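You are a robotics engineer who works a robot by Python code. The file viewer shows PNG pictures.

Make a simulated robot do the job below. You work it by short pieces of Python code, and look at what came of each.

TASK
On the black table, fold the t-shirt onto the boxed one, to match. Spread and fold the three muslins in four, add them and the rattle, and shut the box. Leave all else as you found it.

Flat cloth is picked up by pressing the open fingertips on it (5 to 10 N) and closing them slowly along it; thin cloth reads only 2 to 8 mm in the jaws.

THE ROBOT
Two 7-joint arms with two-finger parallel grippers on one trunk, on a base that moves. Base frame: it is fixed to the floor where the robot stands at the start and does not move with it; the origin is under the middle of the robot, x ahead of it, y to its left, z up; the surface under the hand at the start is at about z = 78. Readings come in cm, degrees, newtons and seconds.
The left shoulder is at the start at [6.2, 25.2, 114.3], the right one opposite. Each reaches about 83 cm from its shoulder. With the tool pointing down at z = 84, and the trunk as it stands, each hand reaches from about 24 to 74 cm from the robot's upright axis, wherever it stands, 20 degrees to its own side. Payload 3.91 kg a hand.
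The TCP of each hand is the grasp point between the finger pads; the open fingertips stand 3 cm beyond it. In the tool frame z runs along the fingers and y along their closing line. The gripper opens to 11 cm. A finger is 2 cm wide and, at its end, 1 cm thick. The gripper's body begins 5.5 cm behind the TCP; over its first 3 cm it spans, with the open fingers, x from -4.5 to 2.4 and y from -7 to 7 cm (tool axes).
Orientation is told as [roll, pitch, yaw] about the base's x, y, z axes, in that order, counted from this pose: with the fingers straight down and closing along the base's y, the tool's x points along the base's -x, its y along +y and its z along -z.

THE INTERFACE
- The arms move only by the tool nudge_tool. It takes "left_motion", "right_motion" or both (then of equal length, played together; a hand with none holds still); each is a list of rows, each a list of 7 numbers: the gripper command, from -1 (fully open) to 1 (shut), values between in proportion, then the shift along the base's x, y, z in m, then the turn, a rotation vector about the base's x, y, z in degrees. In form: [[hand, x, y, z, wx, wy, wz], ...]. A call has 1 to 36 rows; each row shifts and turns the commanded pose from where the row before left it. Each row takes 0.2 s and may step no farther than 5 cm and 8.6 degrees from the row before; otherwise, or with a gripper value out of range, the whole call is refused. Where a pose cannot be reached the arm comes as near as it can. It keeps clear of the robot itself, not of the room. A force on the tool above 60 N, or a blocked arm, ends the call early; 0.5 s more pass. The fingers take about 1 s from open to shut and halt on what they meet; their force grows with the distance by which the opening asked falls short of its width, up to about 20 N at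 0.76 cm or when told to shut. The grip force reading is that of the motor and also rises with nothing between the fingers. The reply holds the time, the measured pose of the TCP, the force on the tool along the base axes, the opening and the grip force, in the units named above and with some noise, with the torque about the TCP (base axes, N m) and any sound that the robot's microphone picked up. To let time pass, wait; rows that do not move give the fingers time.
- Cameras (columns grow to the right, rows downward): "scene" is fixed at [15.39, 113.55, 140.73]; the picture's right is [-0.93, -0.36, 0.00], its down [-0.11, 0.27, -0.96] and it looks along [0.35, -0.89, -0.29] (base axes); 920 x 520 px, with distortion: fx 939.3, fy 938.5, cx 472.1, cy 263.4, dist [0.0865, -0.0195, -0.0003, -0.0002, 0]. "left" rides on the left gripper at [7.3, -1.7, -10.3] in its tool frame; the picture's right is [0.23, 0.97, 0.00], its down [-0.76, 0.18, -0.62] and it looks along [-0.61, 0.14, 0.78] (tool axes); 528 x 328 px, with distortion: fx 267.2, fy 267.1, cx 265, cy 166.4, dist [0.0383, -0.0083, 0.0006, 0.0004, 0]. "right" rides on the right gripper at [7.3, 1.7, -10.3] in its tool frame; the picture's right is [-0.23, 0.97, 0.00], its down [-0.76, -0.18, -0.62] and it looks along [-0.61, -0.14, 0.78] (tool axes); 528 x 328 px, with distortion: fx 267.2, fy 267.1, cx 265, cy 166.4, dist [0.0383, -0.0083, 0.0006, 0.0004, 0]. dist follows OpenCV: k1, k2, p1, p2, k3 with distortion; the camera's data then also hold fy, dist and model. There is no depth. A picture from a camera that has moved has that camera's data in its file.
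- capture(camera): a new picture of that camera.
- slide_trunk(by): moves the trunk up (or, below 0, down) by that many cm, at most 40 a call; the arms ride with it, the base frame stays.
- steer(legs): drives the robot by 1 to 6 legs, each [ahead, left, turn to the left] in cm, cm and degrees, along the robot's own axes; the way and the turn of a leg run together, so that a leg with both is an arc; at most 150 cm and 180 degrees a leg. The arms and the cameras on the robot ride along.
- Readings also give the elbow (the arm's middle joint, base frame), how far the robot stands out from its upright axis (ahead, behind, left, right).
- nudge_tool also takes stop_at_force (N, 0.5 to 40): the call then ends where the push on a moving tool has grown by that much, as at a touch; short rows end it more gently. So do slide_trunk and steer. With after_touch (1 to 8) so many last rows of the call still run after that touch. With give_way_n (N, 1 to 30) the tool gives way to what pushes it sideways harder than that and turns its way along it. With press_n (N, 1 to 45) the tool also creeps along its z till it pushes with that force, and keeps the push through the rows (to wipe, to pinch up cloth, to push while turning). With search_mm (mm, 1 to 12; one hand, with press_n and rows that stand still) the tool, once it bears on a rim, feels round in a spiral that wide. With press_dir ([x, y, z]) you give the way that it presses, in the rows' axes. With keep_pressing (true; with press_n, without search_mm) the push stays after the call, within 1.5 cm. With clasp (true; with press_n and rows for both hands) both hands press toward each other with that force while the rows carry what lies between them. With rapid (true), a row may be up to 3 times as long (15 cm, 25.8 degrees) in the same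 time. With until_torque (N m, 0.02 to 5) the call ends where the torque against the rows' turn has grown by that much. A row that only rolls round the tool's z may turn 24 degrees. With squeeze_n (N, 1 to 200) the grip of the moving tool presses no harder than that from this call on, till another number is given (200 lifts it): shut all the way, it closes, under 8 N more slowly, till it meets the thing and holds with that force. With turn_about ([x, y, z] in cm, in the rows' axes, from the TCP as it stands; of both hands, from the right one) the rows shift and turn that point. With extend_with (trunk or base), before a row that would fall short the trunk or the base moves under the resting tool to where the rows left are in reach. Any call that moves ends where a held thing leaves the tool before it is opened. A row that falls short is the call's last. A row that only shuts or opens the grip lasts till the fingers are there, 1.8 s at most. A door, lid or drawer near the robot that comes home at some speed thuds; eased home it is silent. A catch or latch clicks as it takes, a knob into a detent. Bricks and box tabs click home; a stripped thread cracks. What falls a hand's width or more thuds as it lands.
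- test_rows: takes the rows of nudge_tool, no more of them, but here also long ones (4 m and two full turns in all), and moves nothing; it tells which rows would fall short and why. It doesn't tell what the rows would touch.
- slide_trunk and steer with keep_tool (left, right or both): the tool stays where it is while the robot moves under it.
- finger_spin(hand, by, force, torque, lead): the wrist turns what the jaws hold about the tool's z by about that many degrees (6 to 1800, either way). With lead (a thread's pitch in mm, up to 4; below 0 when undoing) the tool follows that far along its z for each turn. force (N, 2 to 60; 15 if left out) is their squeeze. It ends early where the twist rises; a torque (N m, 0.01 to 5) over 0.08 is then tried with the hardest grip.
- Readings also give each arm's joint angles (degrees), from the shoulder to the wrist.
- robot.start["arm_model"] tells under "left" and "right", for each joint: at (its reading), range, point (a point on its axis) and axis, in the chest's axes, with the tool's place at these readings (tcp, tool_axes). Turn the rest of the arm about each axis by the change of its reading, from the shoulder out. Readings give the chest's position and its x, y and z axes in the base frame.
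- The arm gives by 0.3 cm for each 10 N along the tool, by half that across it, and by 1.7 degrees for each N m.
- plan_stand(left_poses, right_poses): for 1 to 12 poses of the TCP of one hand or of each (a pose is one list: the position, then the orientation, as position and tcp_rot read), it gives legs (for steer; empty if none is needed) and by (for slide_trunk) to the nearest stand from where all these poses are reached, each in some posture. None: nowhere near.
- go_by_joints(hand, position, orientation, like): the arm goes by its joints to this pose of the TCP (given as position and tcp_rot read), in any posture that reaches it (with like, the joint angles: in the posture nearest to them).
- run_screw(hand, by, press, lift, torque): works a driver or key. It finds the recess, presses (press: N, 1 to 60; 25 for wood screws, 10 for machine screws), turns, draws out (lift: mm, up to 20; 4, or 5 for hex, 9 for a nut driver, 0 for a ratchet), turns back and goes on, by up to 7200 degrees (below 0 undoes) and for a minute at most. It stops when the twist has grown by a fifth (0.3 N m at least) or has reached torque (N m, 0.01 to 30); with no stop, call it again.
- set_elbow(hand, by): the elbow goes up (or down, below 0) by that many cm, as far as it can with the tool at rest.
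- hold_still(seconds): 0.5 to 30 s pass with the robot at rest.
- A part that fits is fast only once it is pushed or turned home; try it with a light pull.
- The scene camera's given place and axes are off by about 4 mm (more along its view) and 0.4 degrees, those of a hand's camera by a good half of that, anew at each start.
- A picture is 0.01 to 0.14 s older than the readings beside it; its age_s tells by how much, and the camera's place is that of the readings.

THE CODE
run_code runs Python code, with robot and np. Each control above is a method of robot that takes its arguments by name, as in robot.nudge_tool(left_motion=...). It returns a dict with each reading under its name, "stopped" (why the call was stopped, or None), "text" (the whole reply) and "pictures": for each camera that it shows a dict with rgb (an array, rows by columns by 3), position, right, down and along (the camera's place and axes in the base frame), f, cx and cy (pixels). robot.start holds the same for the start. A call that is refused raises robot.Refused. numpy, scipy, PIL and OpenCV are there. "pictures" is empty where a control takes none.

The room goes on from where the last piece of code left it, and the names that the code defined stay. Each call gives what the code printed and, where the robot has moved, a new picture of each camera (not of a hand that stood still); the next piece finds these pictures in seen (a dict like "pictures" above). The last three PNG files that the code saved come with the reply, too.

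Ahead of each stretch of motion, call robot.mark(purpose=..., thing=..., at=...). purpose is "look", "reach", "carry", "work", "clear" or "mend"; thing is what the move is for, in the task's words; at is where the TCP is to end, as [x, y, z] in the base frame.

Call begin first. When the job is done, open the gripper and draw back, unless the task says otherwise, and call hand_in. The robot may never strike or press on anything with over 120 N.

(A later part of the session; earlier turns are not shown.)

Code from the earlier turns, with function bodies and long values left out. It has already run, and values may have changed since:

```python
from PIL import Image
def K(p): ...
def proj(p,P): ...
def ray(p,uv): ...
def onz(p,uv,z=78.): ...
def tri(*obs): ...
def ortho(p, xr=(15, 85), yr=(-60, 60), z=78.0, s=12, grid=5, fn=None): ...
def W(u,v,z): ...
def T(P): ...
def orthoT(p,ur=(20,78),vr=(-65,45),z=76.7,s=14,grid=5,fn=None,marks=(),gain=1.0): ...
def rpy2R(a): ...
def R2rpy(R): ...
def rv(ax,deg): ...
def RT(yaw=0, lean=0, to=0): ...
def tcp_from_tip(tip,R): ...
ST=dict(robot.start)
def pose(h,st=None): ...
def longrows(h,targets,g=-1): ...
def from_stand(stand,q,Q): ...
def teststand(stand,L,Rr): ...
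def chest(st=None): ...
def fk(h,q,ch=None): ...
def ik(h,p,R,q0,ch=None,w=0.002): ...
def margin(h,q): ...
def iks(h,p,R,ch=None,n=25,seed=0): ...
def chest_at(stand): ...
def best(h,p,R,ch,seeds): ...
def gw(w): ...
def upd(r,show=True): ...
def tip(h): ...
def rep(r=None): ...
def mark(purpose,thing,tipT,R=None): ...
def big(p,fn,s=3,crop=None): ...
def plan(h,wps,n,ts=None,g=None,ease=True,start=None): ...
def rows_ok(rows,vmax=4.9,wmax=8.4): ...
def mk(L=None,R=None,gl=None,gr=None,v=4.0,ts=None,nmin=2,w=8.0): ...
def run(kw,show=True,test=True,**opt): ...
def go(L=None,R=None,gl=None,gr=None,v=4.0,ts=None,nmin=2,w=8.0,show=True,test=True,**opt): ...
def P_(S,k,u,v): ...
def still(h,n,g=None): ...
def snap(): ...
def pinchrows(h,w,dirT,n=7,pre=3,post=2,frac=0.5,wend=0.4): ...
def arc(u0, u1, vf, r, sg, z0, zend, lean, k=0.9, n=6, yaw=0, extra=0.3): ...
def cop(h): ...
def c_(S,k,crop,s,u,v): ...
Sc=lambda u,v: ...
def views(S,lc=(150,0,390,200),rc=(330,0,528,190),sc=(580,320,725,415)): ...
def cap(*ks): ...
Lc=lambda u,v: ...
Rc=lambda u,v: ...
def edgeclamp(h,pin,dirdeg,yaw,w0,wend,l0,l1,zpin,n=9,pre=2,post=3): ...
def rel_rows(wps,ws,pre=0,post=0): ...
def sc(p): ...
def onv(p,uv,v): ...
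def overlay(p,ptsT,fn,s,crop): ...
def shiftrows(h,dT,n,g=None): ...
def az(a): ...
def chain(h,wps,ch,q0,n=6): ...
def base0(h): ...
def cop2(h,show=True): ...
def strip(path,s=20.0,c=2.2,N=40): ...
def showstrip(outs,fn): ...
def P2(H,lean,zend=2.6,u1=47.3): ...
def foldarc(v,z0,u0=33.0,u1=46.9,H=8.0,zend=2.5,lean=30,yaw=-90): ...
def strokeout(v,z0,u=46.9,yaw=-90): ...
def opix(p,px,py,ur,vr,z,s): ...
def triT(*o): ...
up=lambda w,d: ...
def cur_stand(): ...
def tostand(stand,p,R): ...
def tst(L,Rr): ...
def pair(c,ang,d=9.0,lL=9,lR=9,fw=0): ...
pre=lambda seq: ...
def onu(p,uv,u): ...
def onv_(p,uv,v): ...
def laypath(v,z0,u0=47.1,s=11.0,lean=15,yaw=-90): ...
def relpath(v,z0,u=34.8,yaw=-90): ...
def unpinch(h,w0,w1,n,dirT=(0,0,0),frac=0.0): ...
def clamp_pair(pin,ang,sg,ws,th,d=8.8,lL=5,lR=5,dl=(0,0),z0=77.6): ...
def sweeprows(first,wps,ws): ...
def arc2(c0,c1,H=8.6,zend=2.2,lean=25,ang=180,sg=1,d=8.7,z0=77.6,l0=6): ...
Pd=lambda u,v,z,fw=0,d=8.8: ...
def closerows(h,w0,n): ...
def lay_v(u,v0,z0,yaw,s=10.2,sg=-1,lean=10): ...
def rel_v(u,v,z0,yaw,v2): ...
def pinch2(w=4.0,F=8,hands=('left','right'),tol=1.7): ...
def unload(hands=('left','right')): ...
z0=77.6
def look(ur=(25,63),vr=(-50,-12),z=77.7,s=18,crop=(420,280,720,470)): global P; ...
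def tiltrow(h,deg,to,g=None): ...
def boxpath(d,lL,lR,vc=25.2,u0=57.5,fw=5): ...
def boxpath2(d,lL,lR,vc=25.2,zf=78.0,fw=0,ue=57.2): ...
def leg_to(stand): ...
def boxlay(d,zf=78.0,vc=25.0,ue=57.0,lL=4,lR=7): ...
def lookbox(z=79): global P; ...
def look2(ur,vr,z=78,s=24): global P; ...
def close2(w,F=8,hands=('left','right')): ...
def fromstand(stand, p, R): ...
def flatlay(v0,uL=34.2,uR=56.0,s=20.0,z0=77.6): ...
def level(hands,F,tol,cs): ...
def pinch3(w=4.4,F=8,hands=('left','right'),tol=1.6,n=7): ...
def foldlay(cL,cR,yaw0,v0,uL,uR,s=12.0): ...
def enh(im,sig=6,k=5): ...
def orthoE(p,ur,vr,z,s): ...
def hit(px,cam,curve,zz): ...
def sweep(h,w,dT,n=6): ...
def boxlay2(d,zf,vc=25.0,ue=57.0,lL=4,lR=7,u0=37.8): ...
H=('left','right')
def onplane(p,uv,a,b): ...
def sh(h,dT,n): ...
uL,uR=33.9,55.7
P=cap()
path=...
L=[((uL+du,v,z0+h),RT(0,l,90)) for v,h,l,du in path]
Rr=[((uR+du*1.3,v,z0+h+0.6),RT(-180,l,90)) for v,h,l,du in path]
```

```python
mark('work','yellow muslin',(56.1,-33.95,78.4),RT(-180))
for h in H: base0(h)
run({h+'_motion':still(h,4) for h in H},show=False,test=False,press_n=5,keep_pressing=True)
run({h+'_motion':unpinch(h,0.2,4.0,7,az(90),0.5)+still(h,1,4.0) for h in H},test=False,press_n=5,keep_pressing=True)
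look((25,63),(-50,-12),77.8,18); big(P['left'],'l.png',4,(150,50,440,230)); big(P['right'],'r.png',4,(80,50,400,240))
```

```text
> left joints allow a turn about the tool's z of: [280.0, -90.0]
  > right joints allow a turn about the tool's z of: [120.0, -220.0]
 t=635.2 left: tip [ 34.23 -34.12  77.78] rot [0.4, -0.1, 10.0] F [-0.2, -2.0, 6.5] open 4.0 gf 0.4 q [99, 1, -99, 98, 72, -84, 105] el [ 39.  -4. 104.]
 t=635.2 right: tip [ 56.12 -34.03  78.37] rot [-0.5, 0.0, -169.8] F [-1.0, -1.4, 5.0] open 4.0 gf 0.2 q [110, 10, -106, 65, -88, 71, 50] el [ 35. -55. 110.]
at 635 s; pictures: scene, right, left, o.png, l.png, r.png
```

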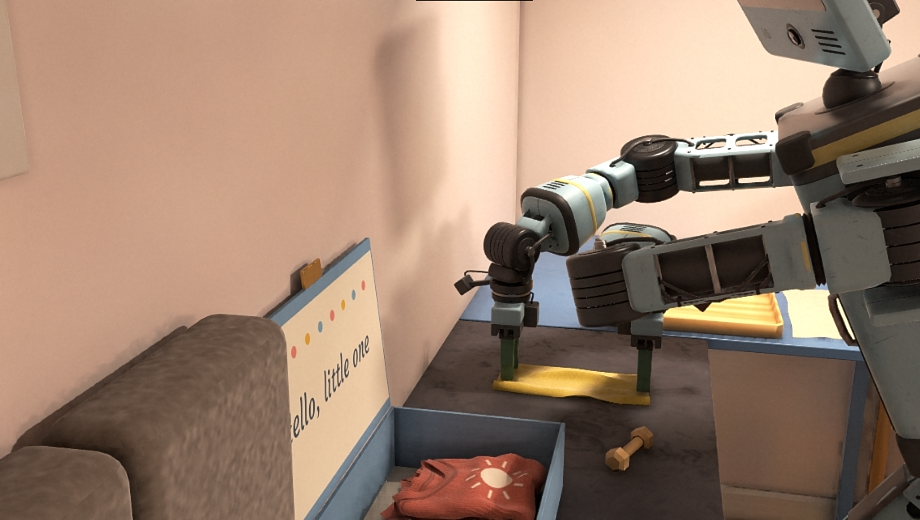

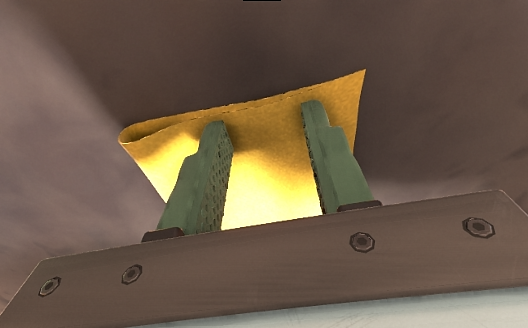

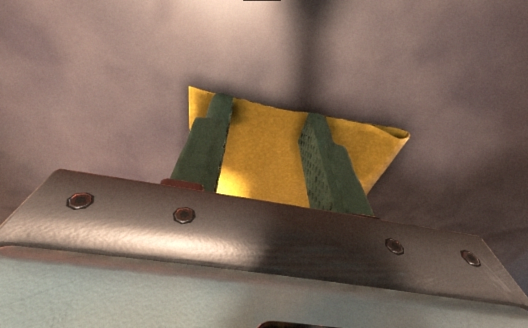

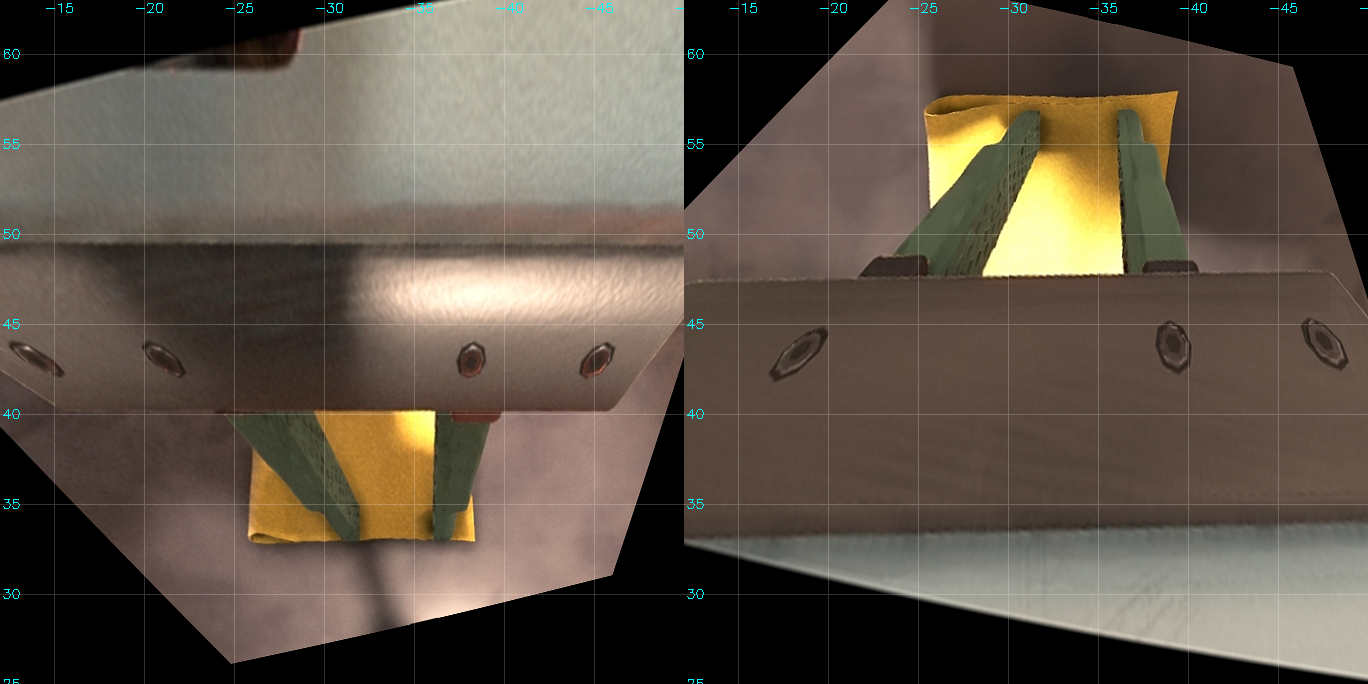

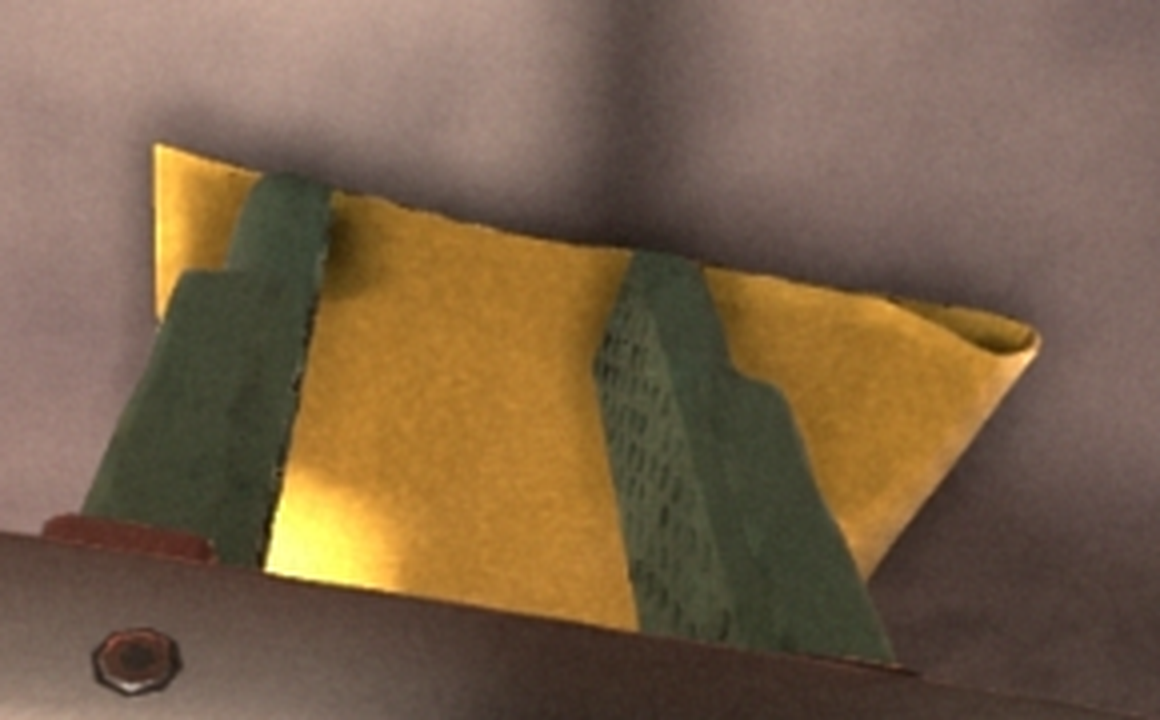

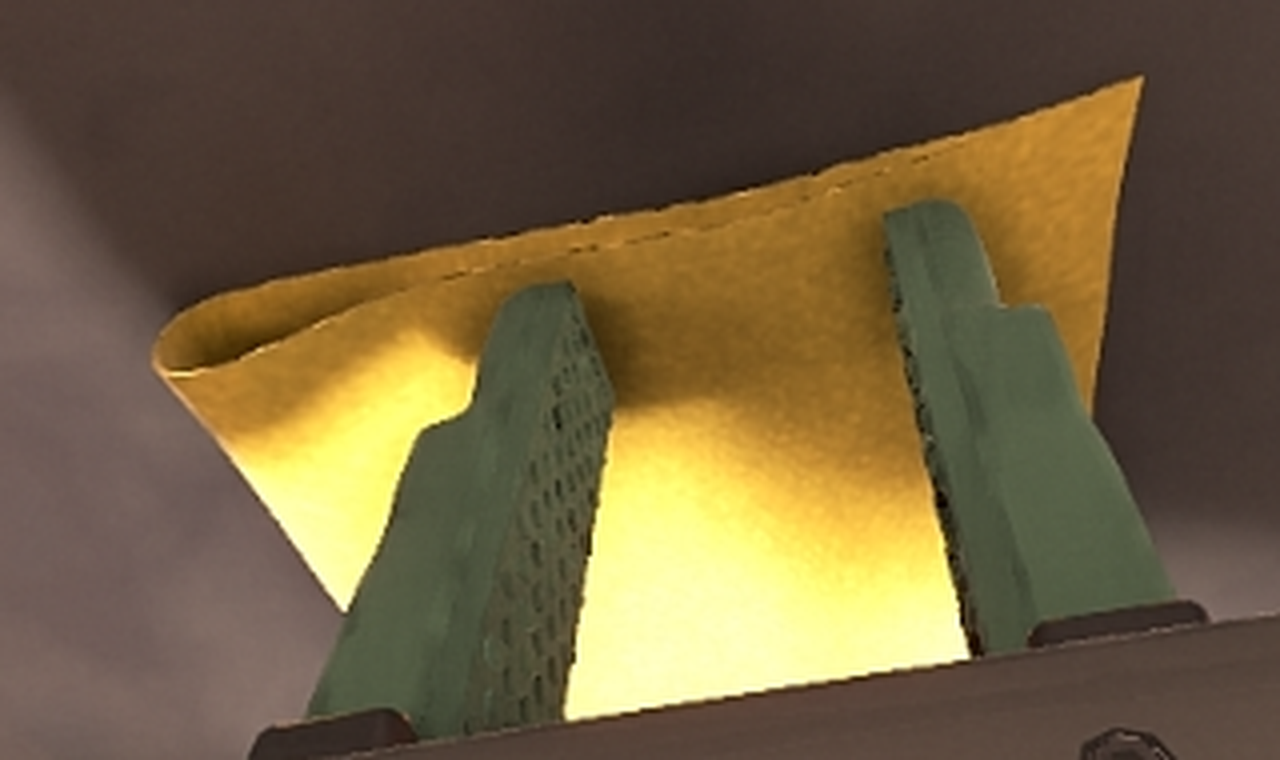

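```python
ps=[pair((45.17,-34.05,80.5),180,21.9,0,0),pair((45.2,-33.3,83.3),150,17,0,1),pair((45.2,-32.5,83.3),115,12.8,1,5),pair((45.0,-32.2,82),90,10.8,2,8)]
L=[p[0] for p in ps]; Rr=[p[1] for p in ps]
mark('reach','yellow muslin',Rr[-1][0],Rr[-1][1])
go(L,Rr,gl=4.5,gr=4.5,ts=[.13,.45,.76,1],v=3.5)
look((29,62),(-44,-20),77.8,24)
Image.fromarray(np.hstack([orthoE(P['left'],(38,52),(-42,-22),77.85,36),orthoE(P['right'],(38,52),(-42,-22),78.45,36)])).save('e.png')
```

```text
> left joints allow a turn about the tool's z of: [170.0, -190.0]
  > right joints allow a turn about the tool's z of: [10.0, -320.0]
 t=639.0 left: tip [ 45.05 -26.66  81.74] rot [0.1, -1.6, -79.8] F [-0.8, -0.4, 0.1] open 4.51 gf 0.1 q [108, 16, -98, 96, 81, -79, -2] el [ 41.   4. 109.]
 t=639.0 right: tip [ 44.97 -37.46  82.33] rot [-0.3, -8.3, 99.9] F [-0.7, 0.2, -0.5] open 4.51 gf 0.1 q [115, 31, -107, 104, -92, 66, 157] el [ 31. -67. 113.]
at 639 s; pictures: scene, right, left, s.png, o.png, e.png
```

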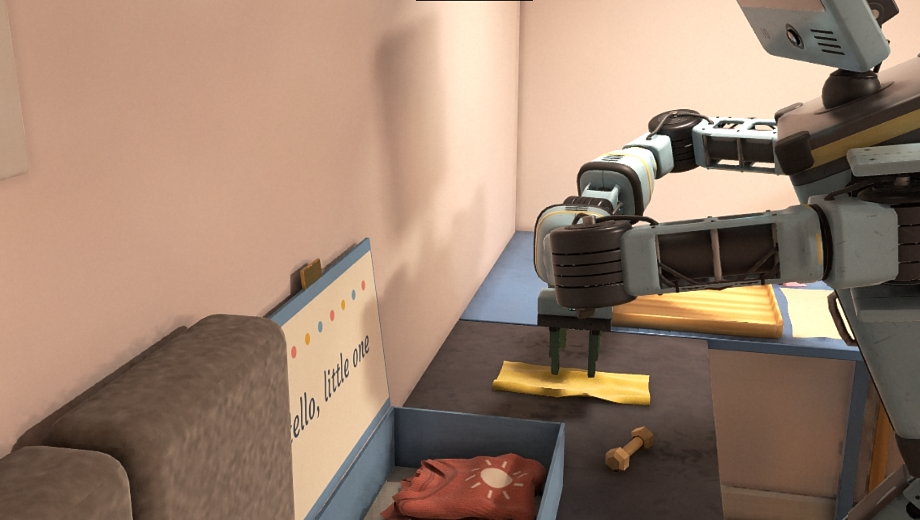

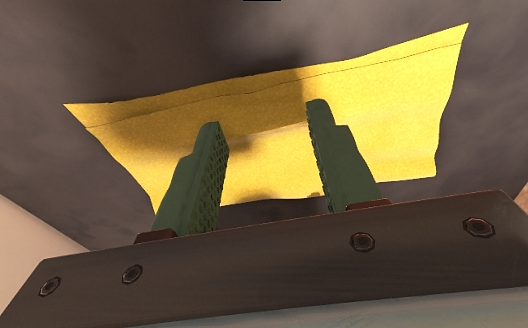

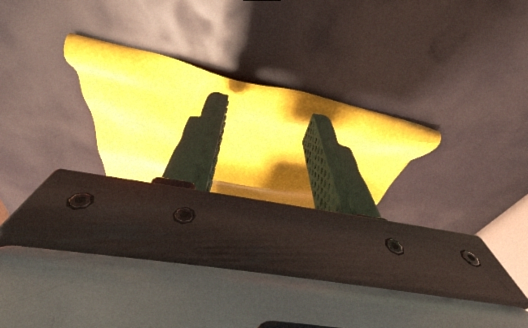

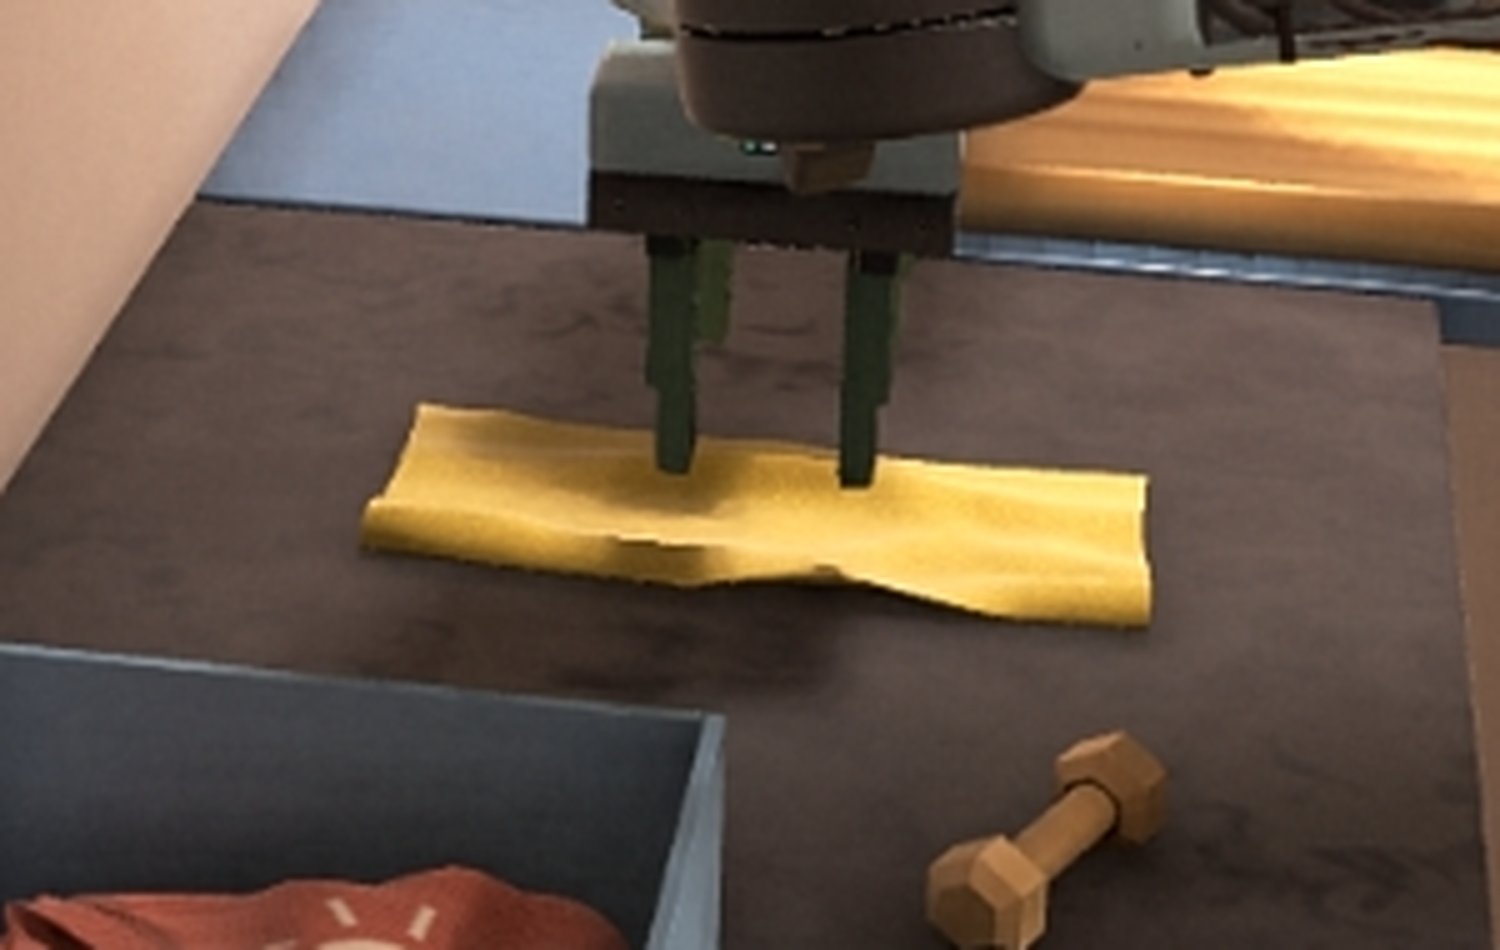

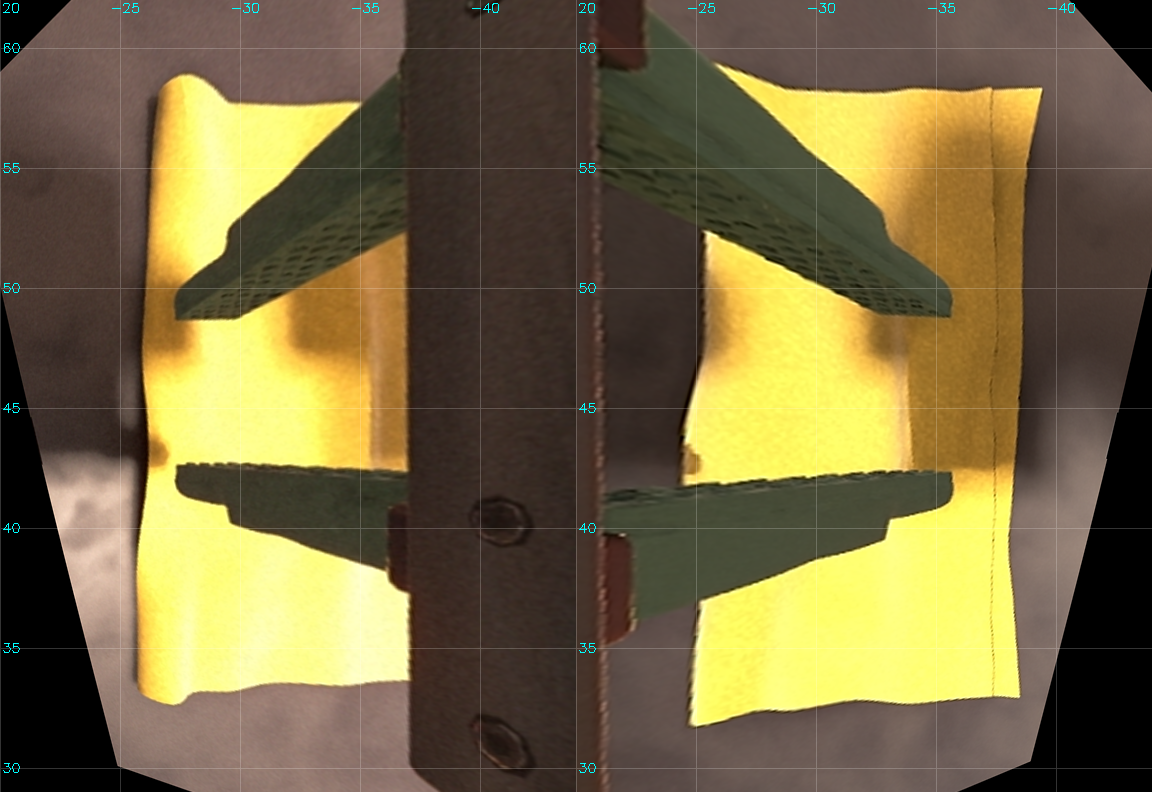

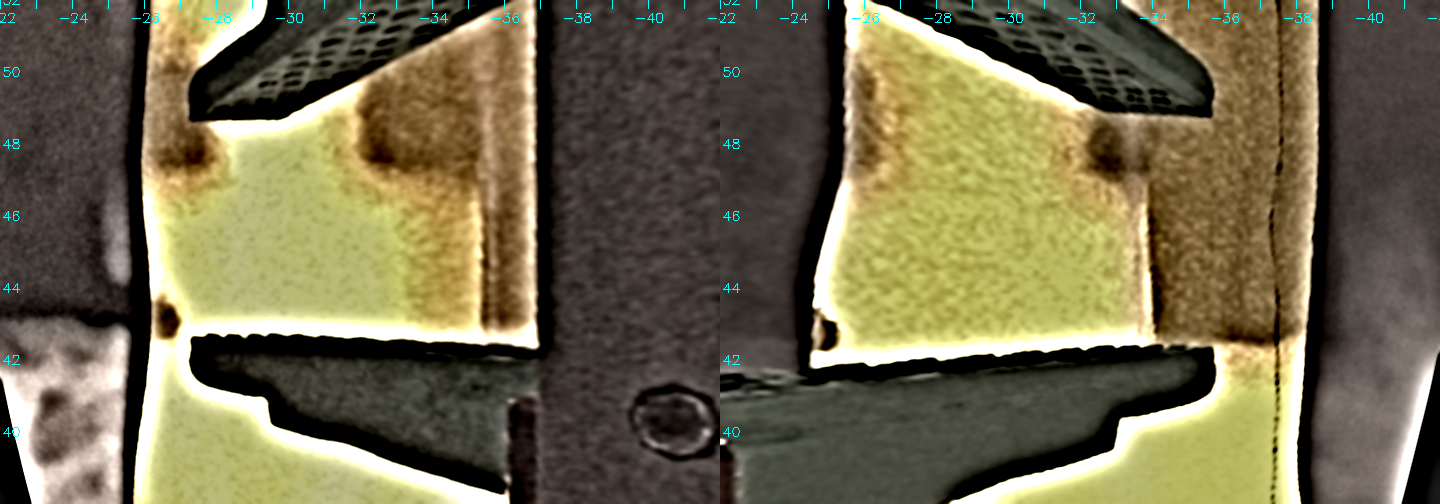

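```python
RLp=RT(-91,2,-91); RRp=RT(87.5,8,87.5)
mark('reach','yellow muslin',(44.75,-37.0,78.5),RRp)
go([((44.65,-26.9,78.6),RLp)],[((44.75,-37.0,79.25),RRp)],nmin=4,show=False)
mark('work','yellow muslin',(44.75,-37.0,78.5),RRp)
for h in H: base0(h)
run({h+'_motion':still(h,5) for h in H},show=False,test=False,press_n=8,keep_pressing=True)
ok=level(H,8,1.8,{h:cop2(h) for h in H}); print(ok)
P=cap(); big(P['left'],'l.png',4,(130,40,410,220)); big(P['right'],'r.png',4,(130,50,410,230))
```

```text
left CoP along tool y (az -1) -0.13 tool x 0.45 F [-0.4  1.6 11.3] tip [ 44.69 -26.94  77.67]
right CoP along tool y (az 177) 1.76 tool x 0.85 F [-0.2 -1.   8.9] tip [ 44.74 -36.91  78.4 ]
True
at 642 s; pictures: scene, right, left, l.png, r.png
```

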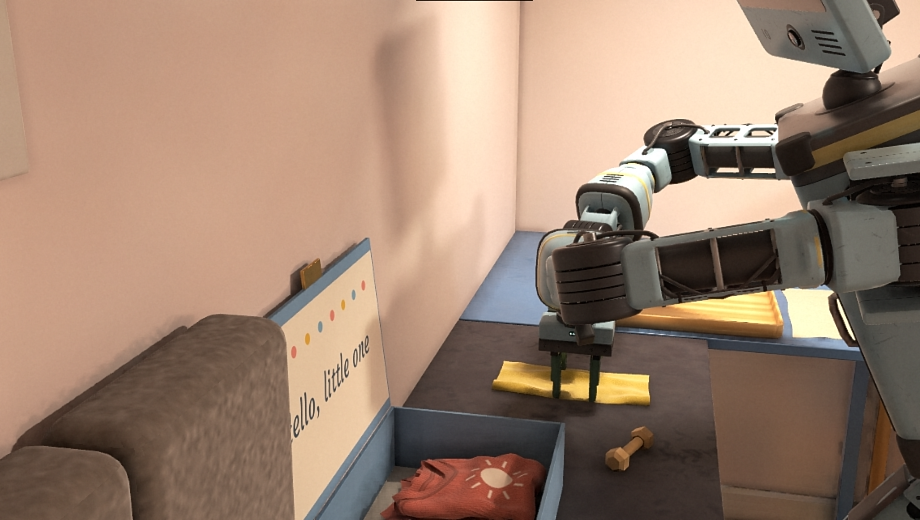

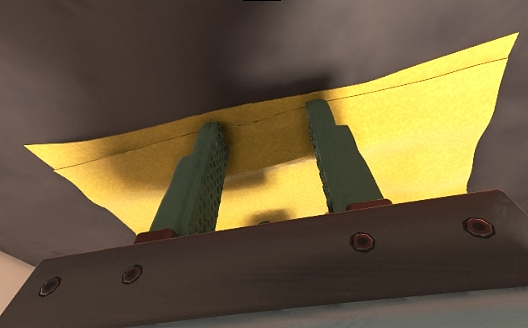

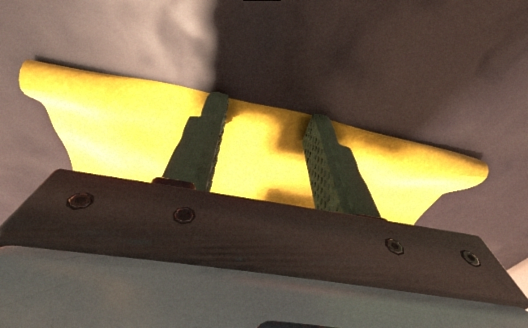

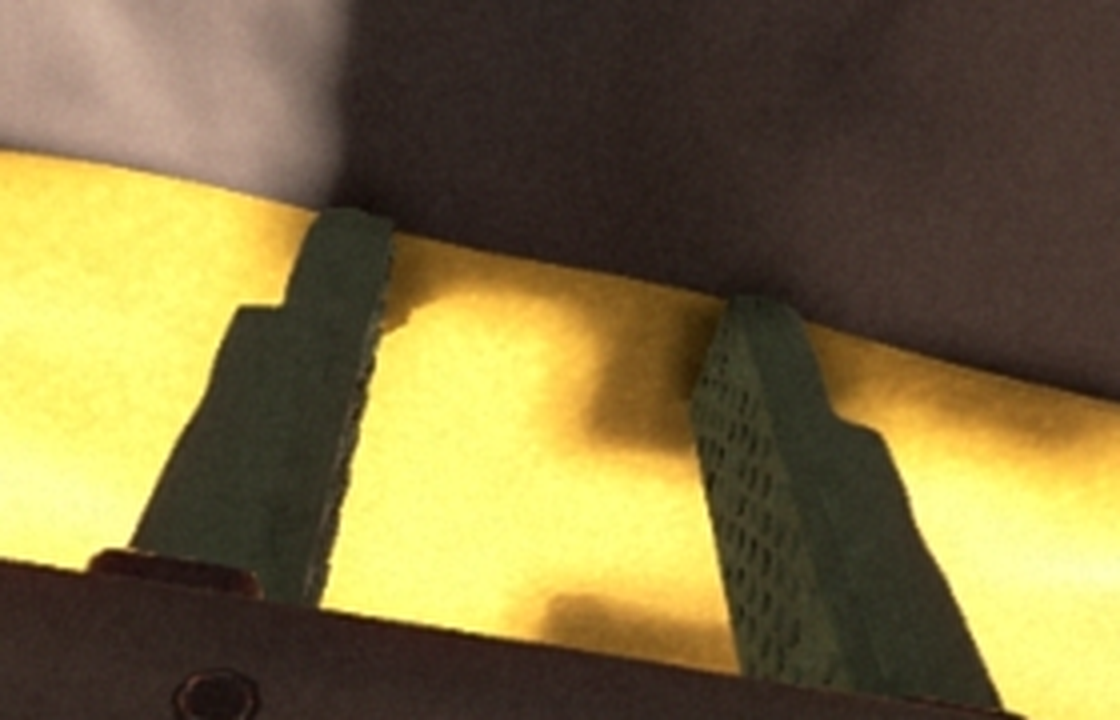

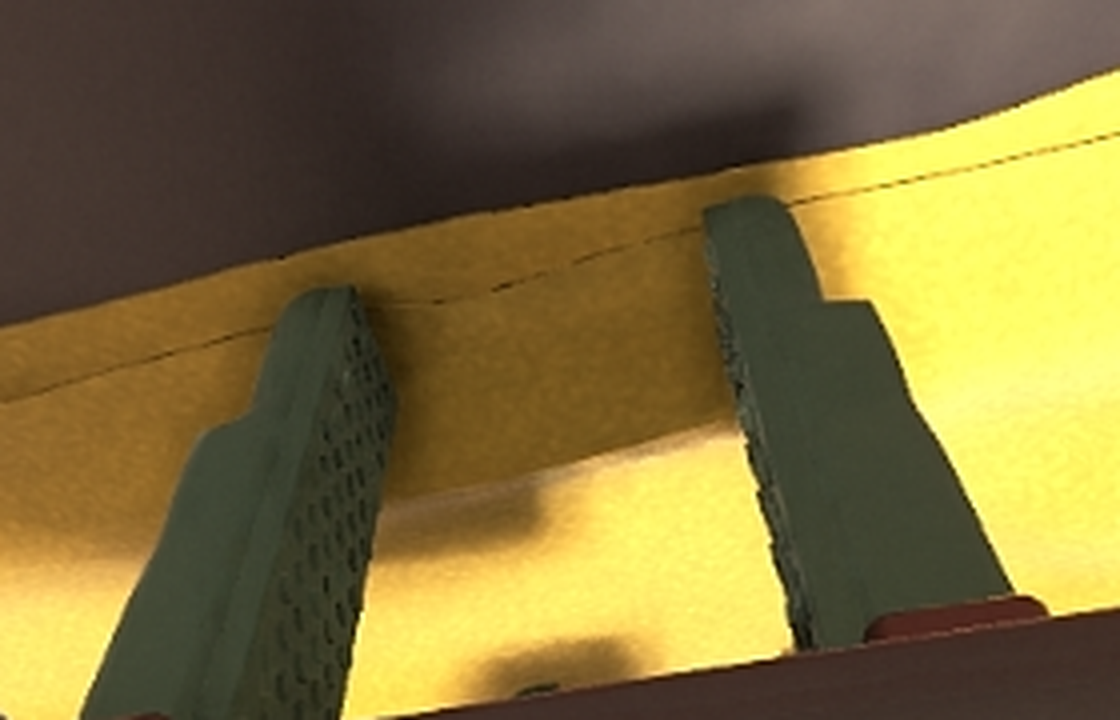

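```python
RRp=RT(87.5,11,87.5)
go(None,[((44.75,-36.95,78.95),RT(87.5,9,87.5)),((44.75,-37.28,78.9),RRp)],nmin=3,show=False)
base0('right')
run({'right_motion':tiltrow('right',0.3,177.5)+still('right',3)},show=False,test=False,press_n=8,keep_pressing=True)
ok=level(('right',),8,1.8,{'right':cop2('right')}); print(ok); cop2('left')
P=cap(); big(P['right'],'r.png',4,(130,50,410,230))
```

```text
right CoP along tool y (az 177) -1.65 tool x 1.06 F [-0.7 -1.8  8.4] tip [ 44.77 -37.11  78.49]
True
left CoP along tool y (az -1) -0.47 tool x 0.95 F [-0.3  1.5  8.9] tip [ 44.69 -26.95  77.67]
at 644 s; pictures: scene, right, r.png
```

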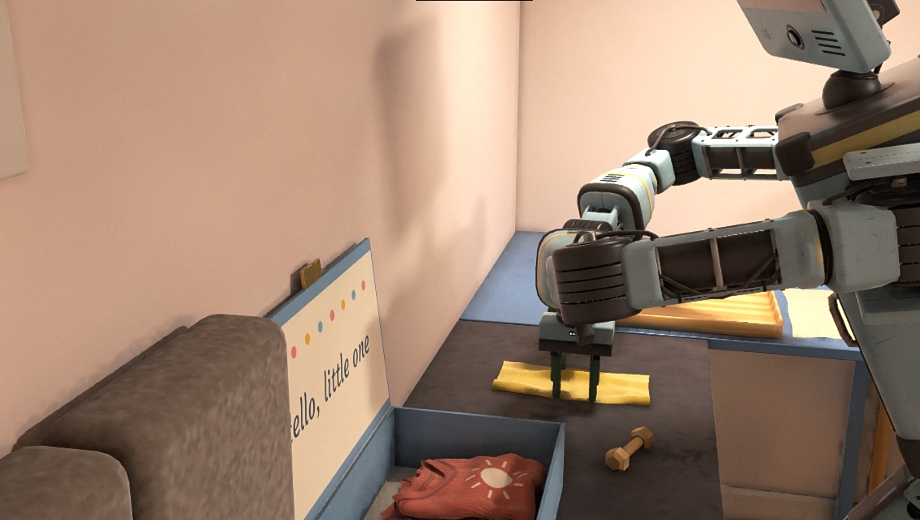

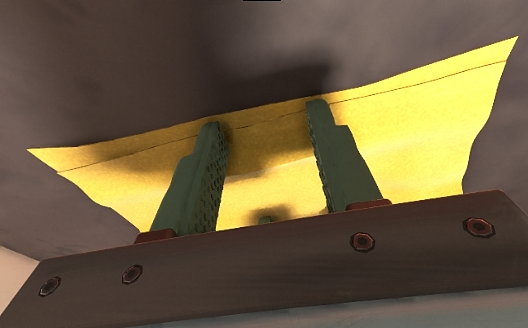

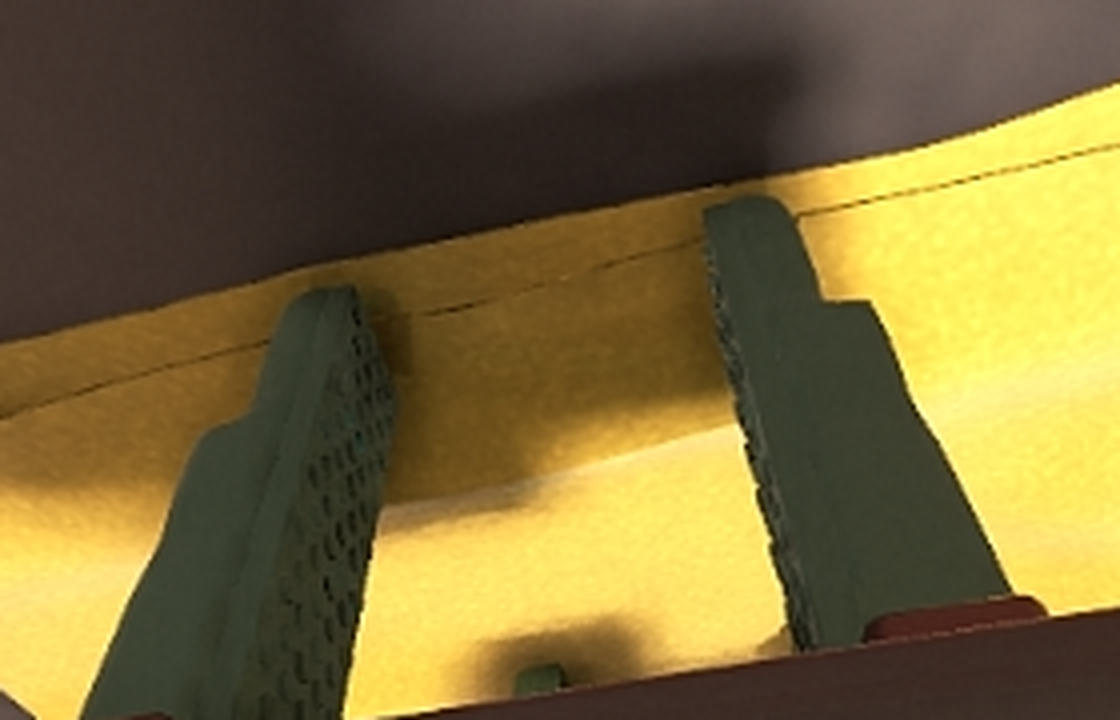

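```python
rows={h:unpinch(h,4.5,1.3,6)+[[1.,0,0,0,0,0,0] for _ in range(2)] for h in H}
rows['right']=tiltrow('right',0.22,-2.5)+rows['right']; rows['left']=still('left',1)+rows['left']
run({h+'_motion':rows[h] for h in H},test=False,press_n=8,show=False)
print([(ST[h+'_opening'],ST[h+'_gripper_force'],ST['time']) for h in H])
if min(ST[h+'_gripper_force'] for h in H)<12: unload(H)
look((29,62),(-44,-20),77.8,24); big(P['left'],'l.png',4,(110,40,430,220)); big(P['right'],'r.png',4,(110,40,430,230))
```

```text
[(0.26, 7.9, 651.6), (0.49, 3.4, 651.6)]
[(0.24, 7.0, np.float64(77.7), 652.5), (0.48, 3.3, np.float64(78.5), 652.5)]
at 653 s; pictures: scene, right, left, o.png, l.png, r.png
```

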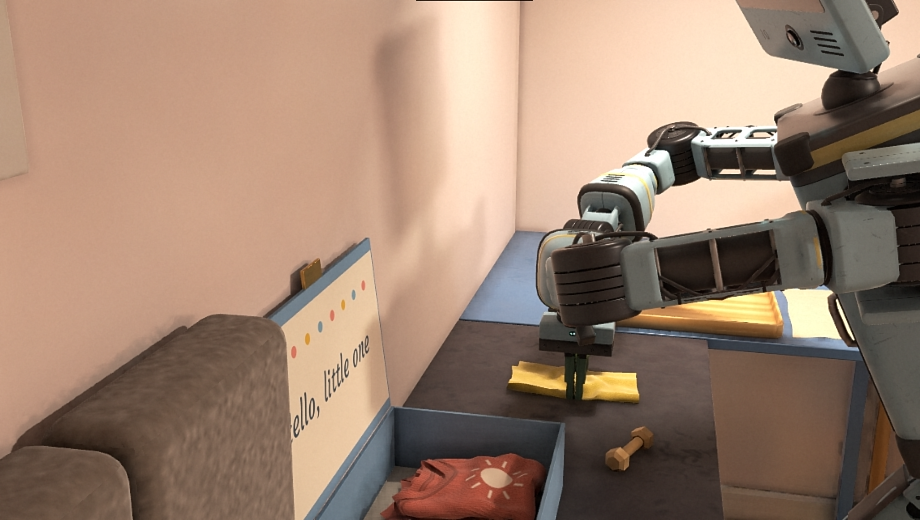

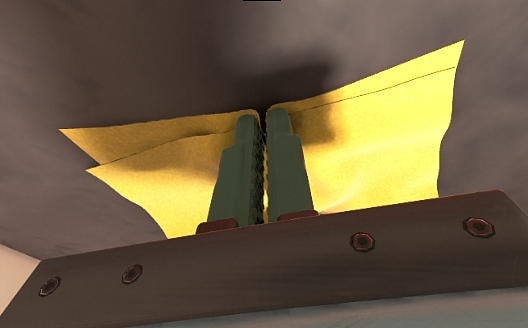

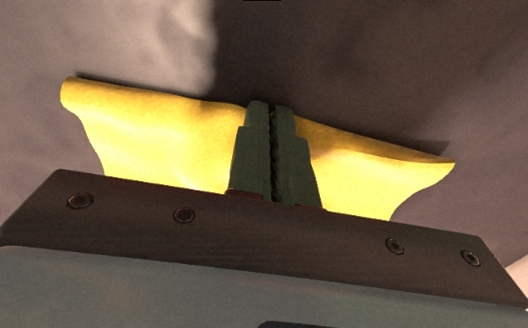

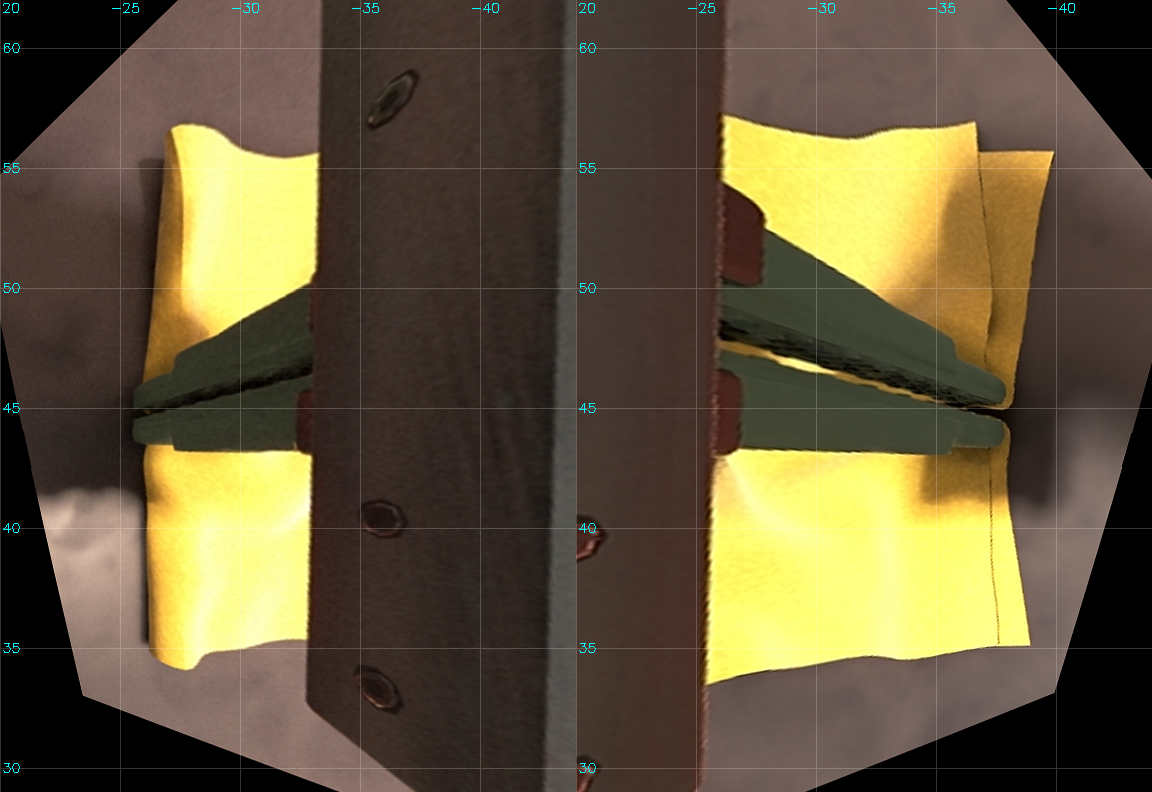

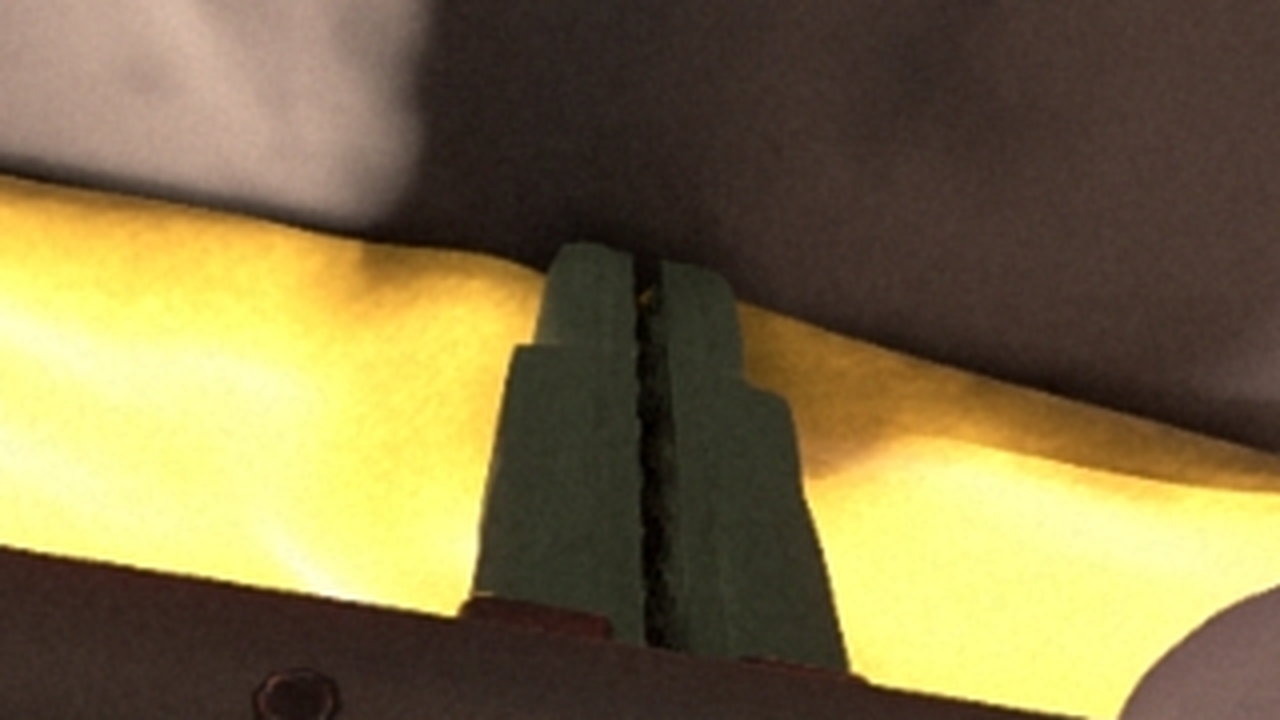

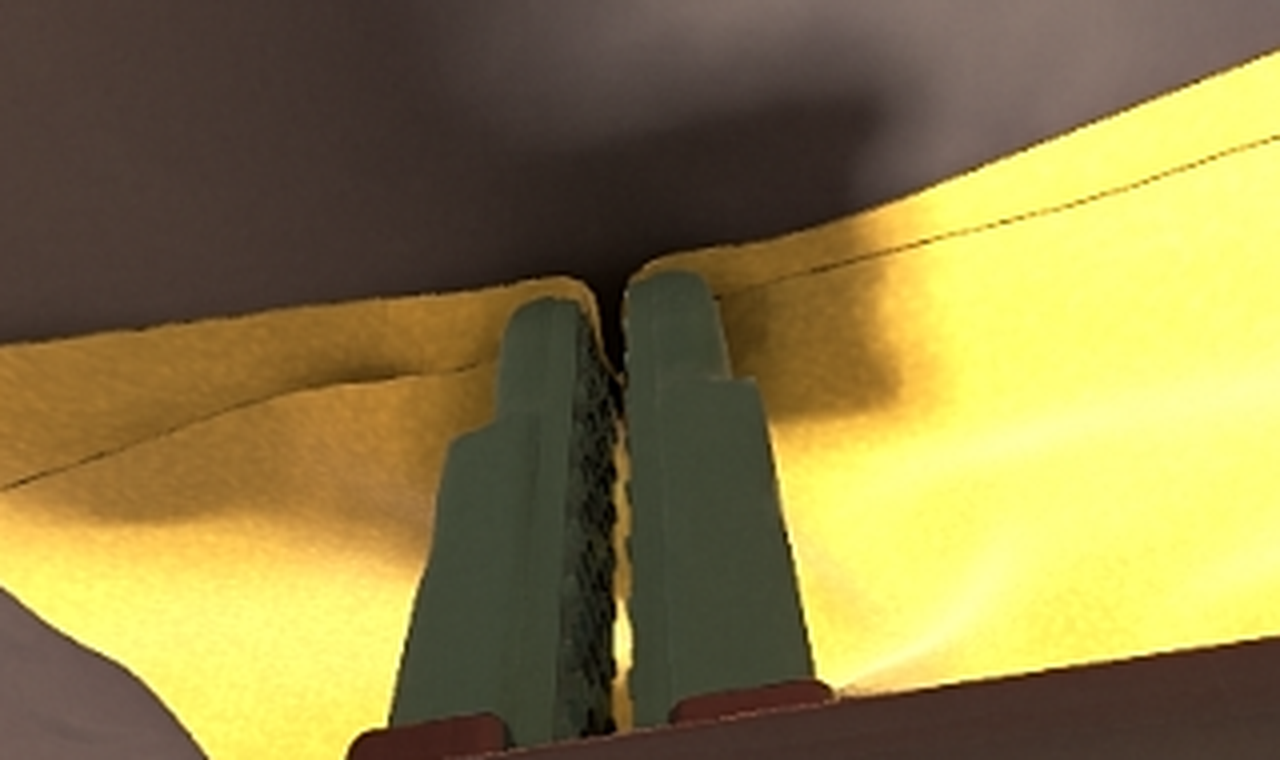

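```python
print(ST['left_force'],ST['right_force'])
mark('work','yellow muslin',(44.75,-37.1,100.6),RRp)
run({h+'_motion':[[1.,0,0,0.002,0,0,0],[1.,0,0,0.002,0,0,0],[1.,0,0,0.002,0,0,0],[1.,0,0,0.003,0,0,0]] for h in H},test=False)
P=cap(); big(P['left'],'l.png',4,(110,40,430,220)); big(P['right'],'r.png',4,(110,40,430,230))
```

```text
[0.4, -1.8, 1.9] [-1.2, 2.0, 1.4]
  > left joints allow a turn about the tool's z of: [170.0, -180.0]
  > right joints allow a turn about the tool's z of: [10.0, -330.0]
 t=653.6 left: tip [ 44.64 -26.94  78.46] rot [0.4, -2.3, -81.0] F [-0.4, -0.7, -0.2] open 0.2 gf 6.7 q [105, 15, -100, 95, 78, -76, -3] el [ 41.   4. 107.]
 t=653.6 right: tip [ 44.78 -37.09  79.3 ] rot [0.0, -10.9, 97.6] F [-0.9, 1.0, -0.6] open 0.42 gf 2.4 q [112, 32, -108, 103, -94, 61, 158] el [ 31. -67. 111.]
at 654 s; pictures: scene, right, left, l.png, r.png
```

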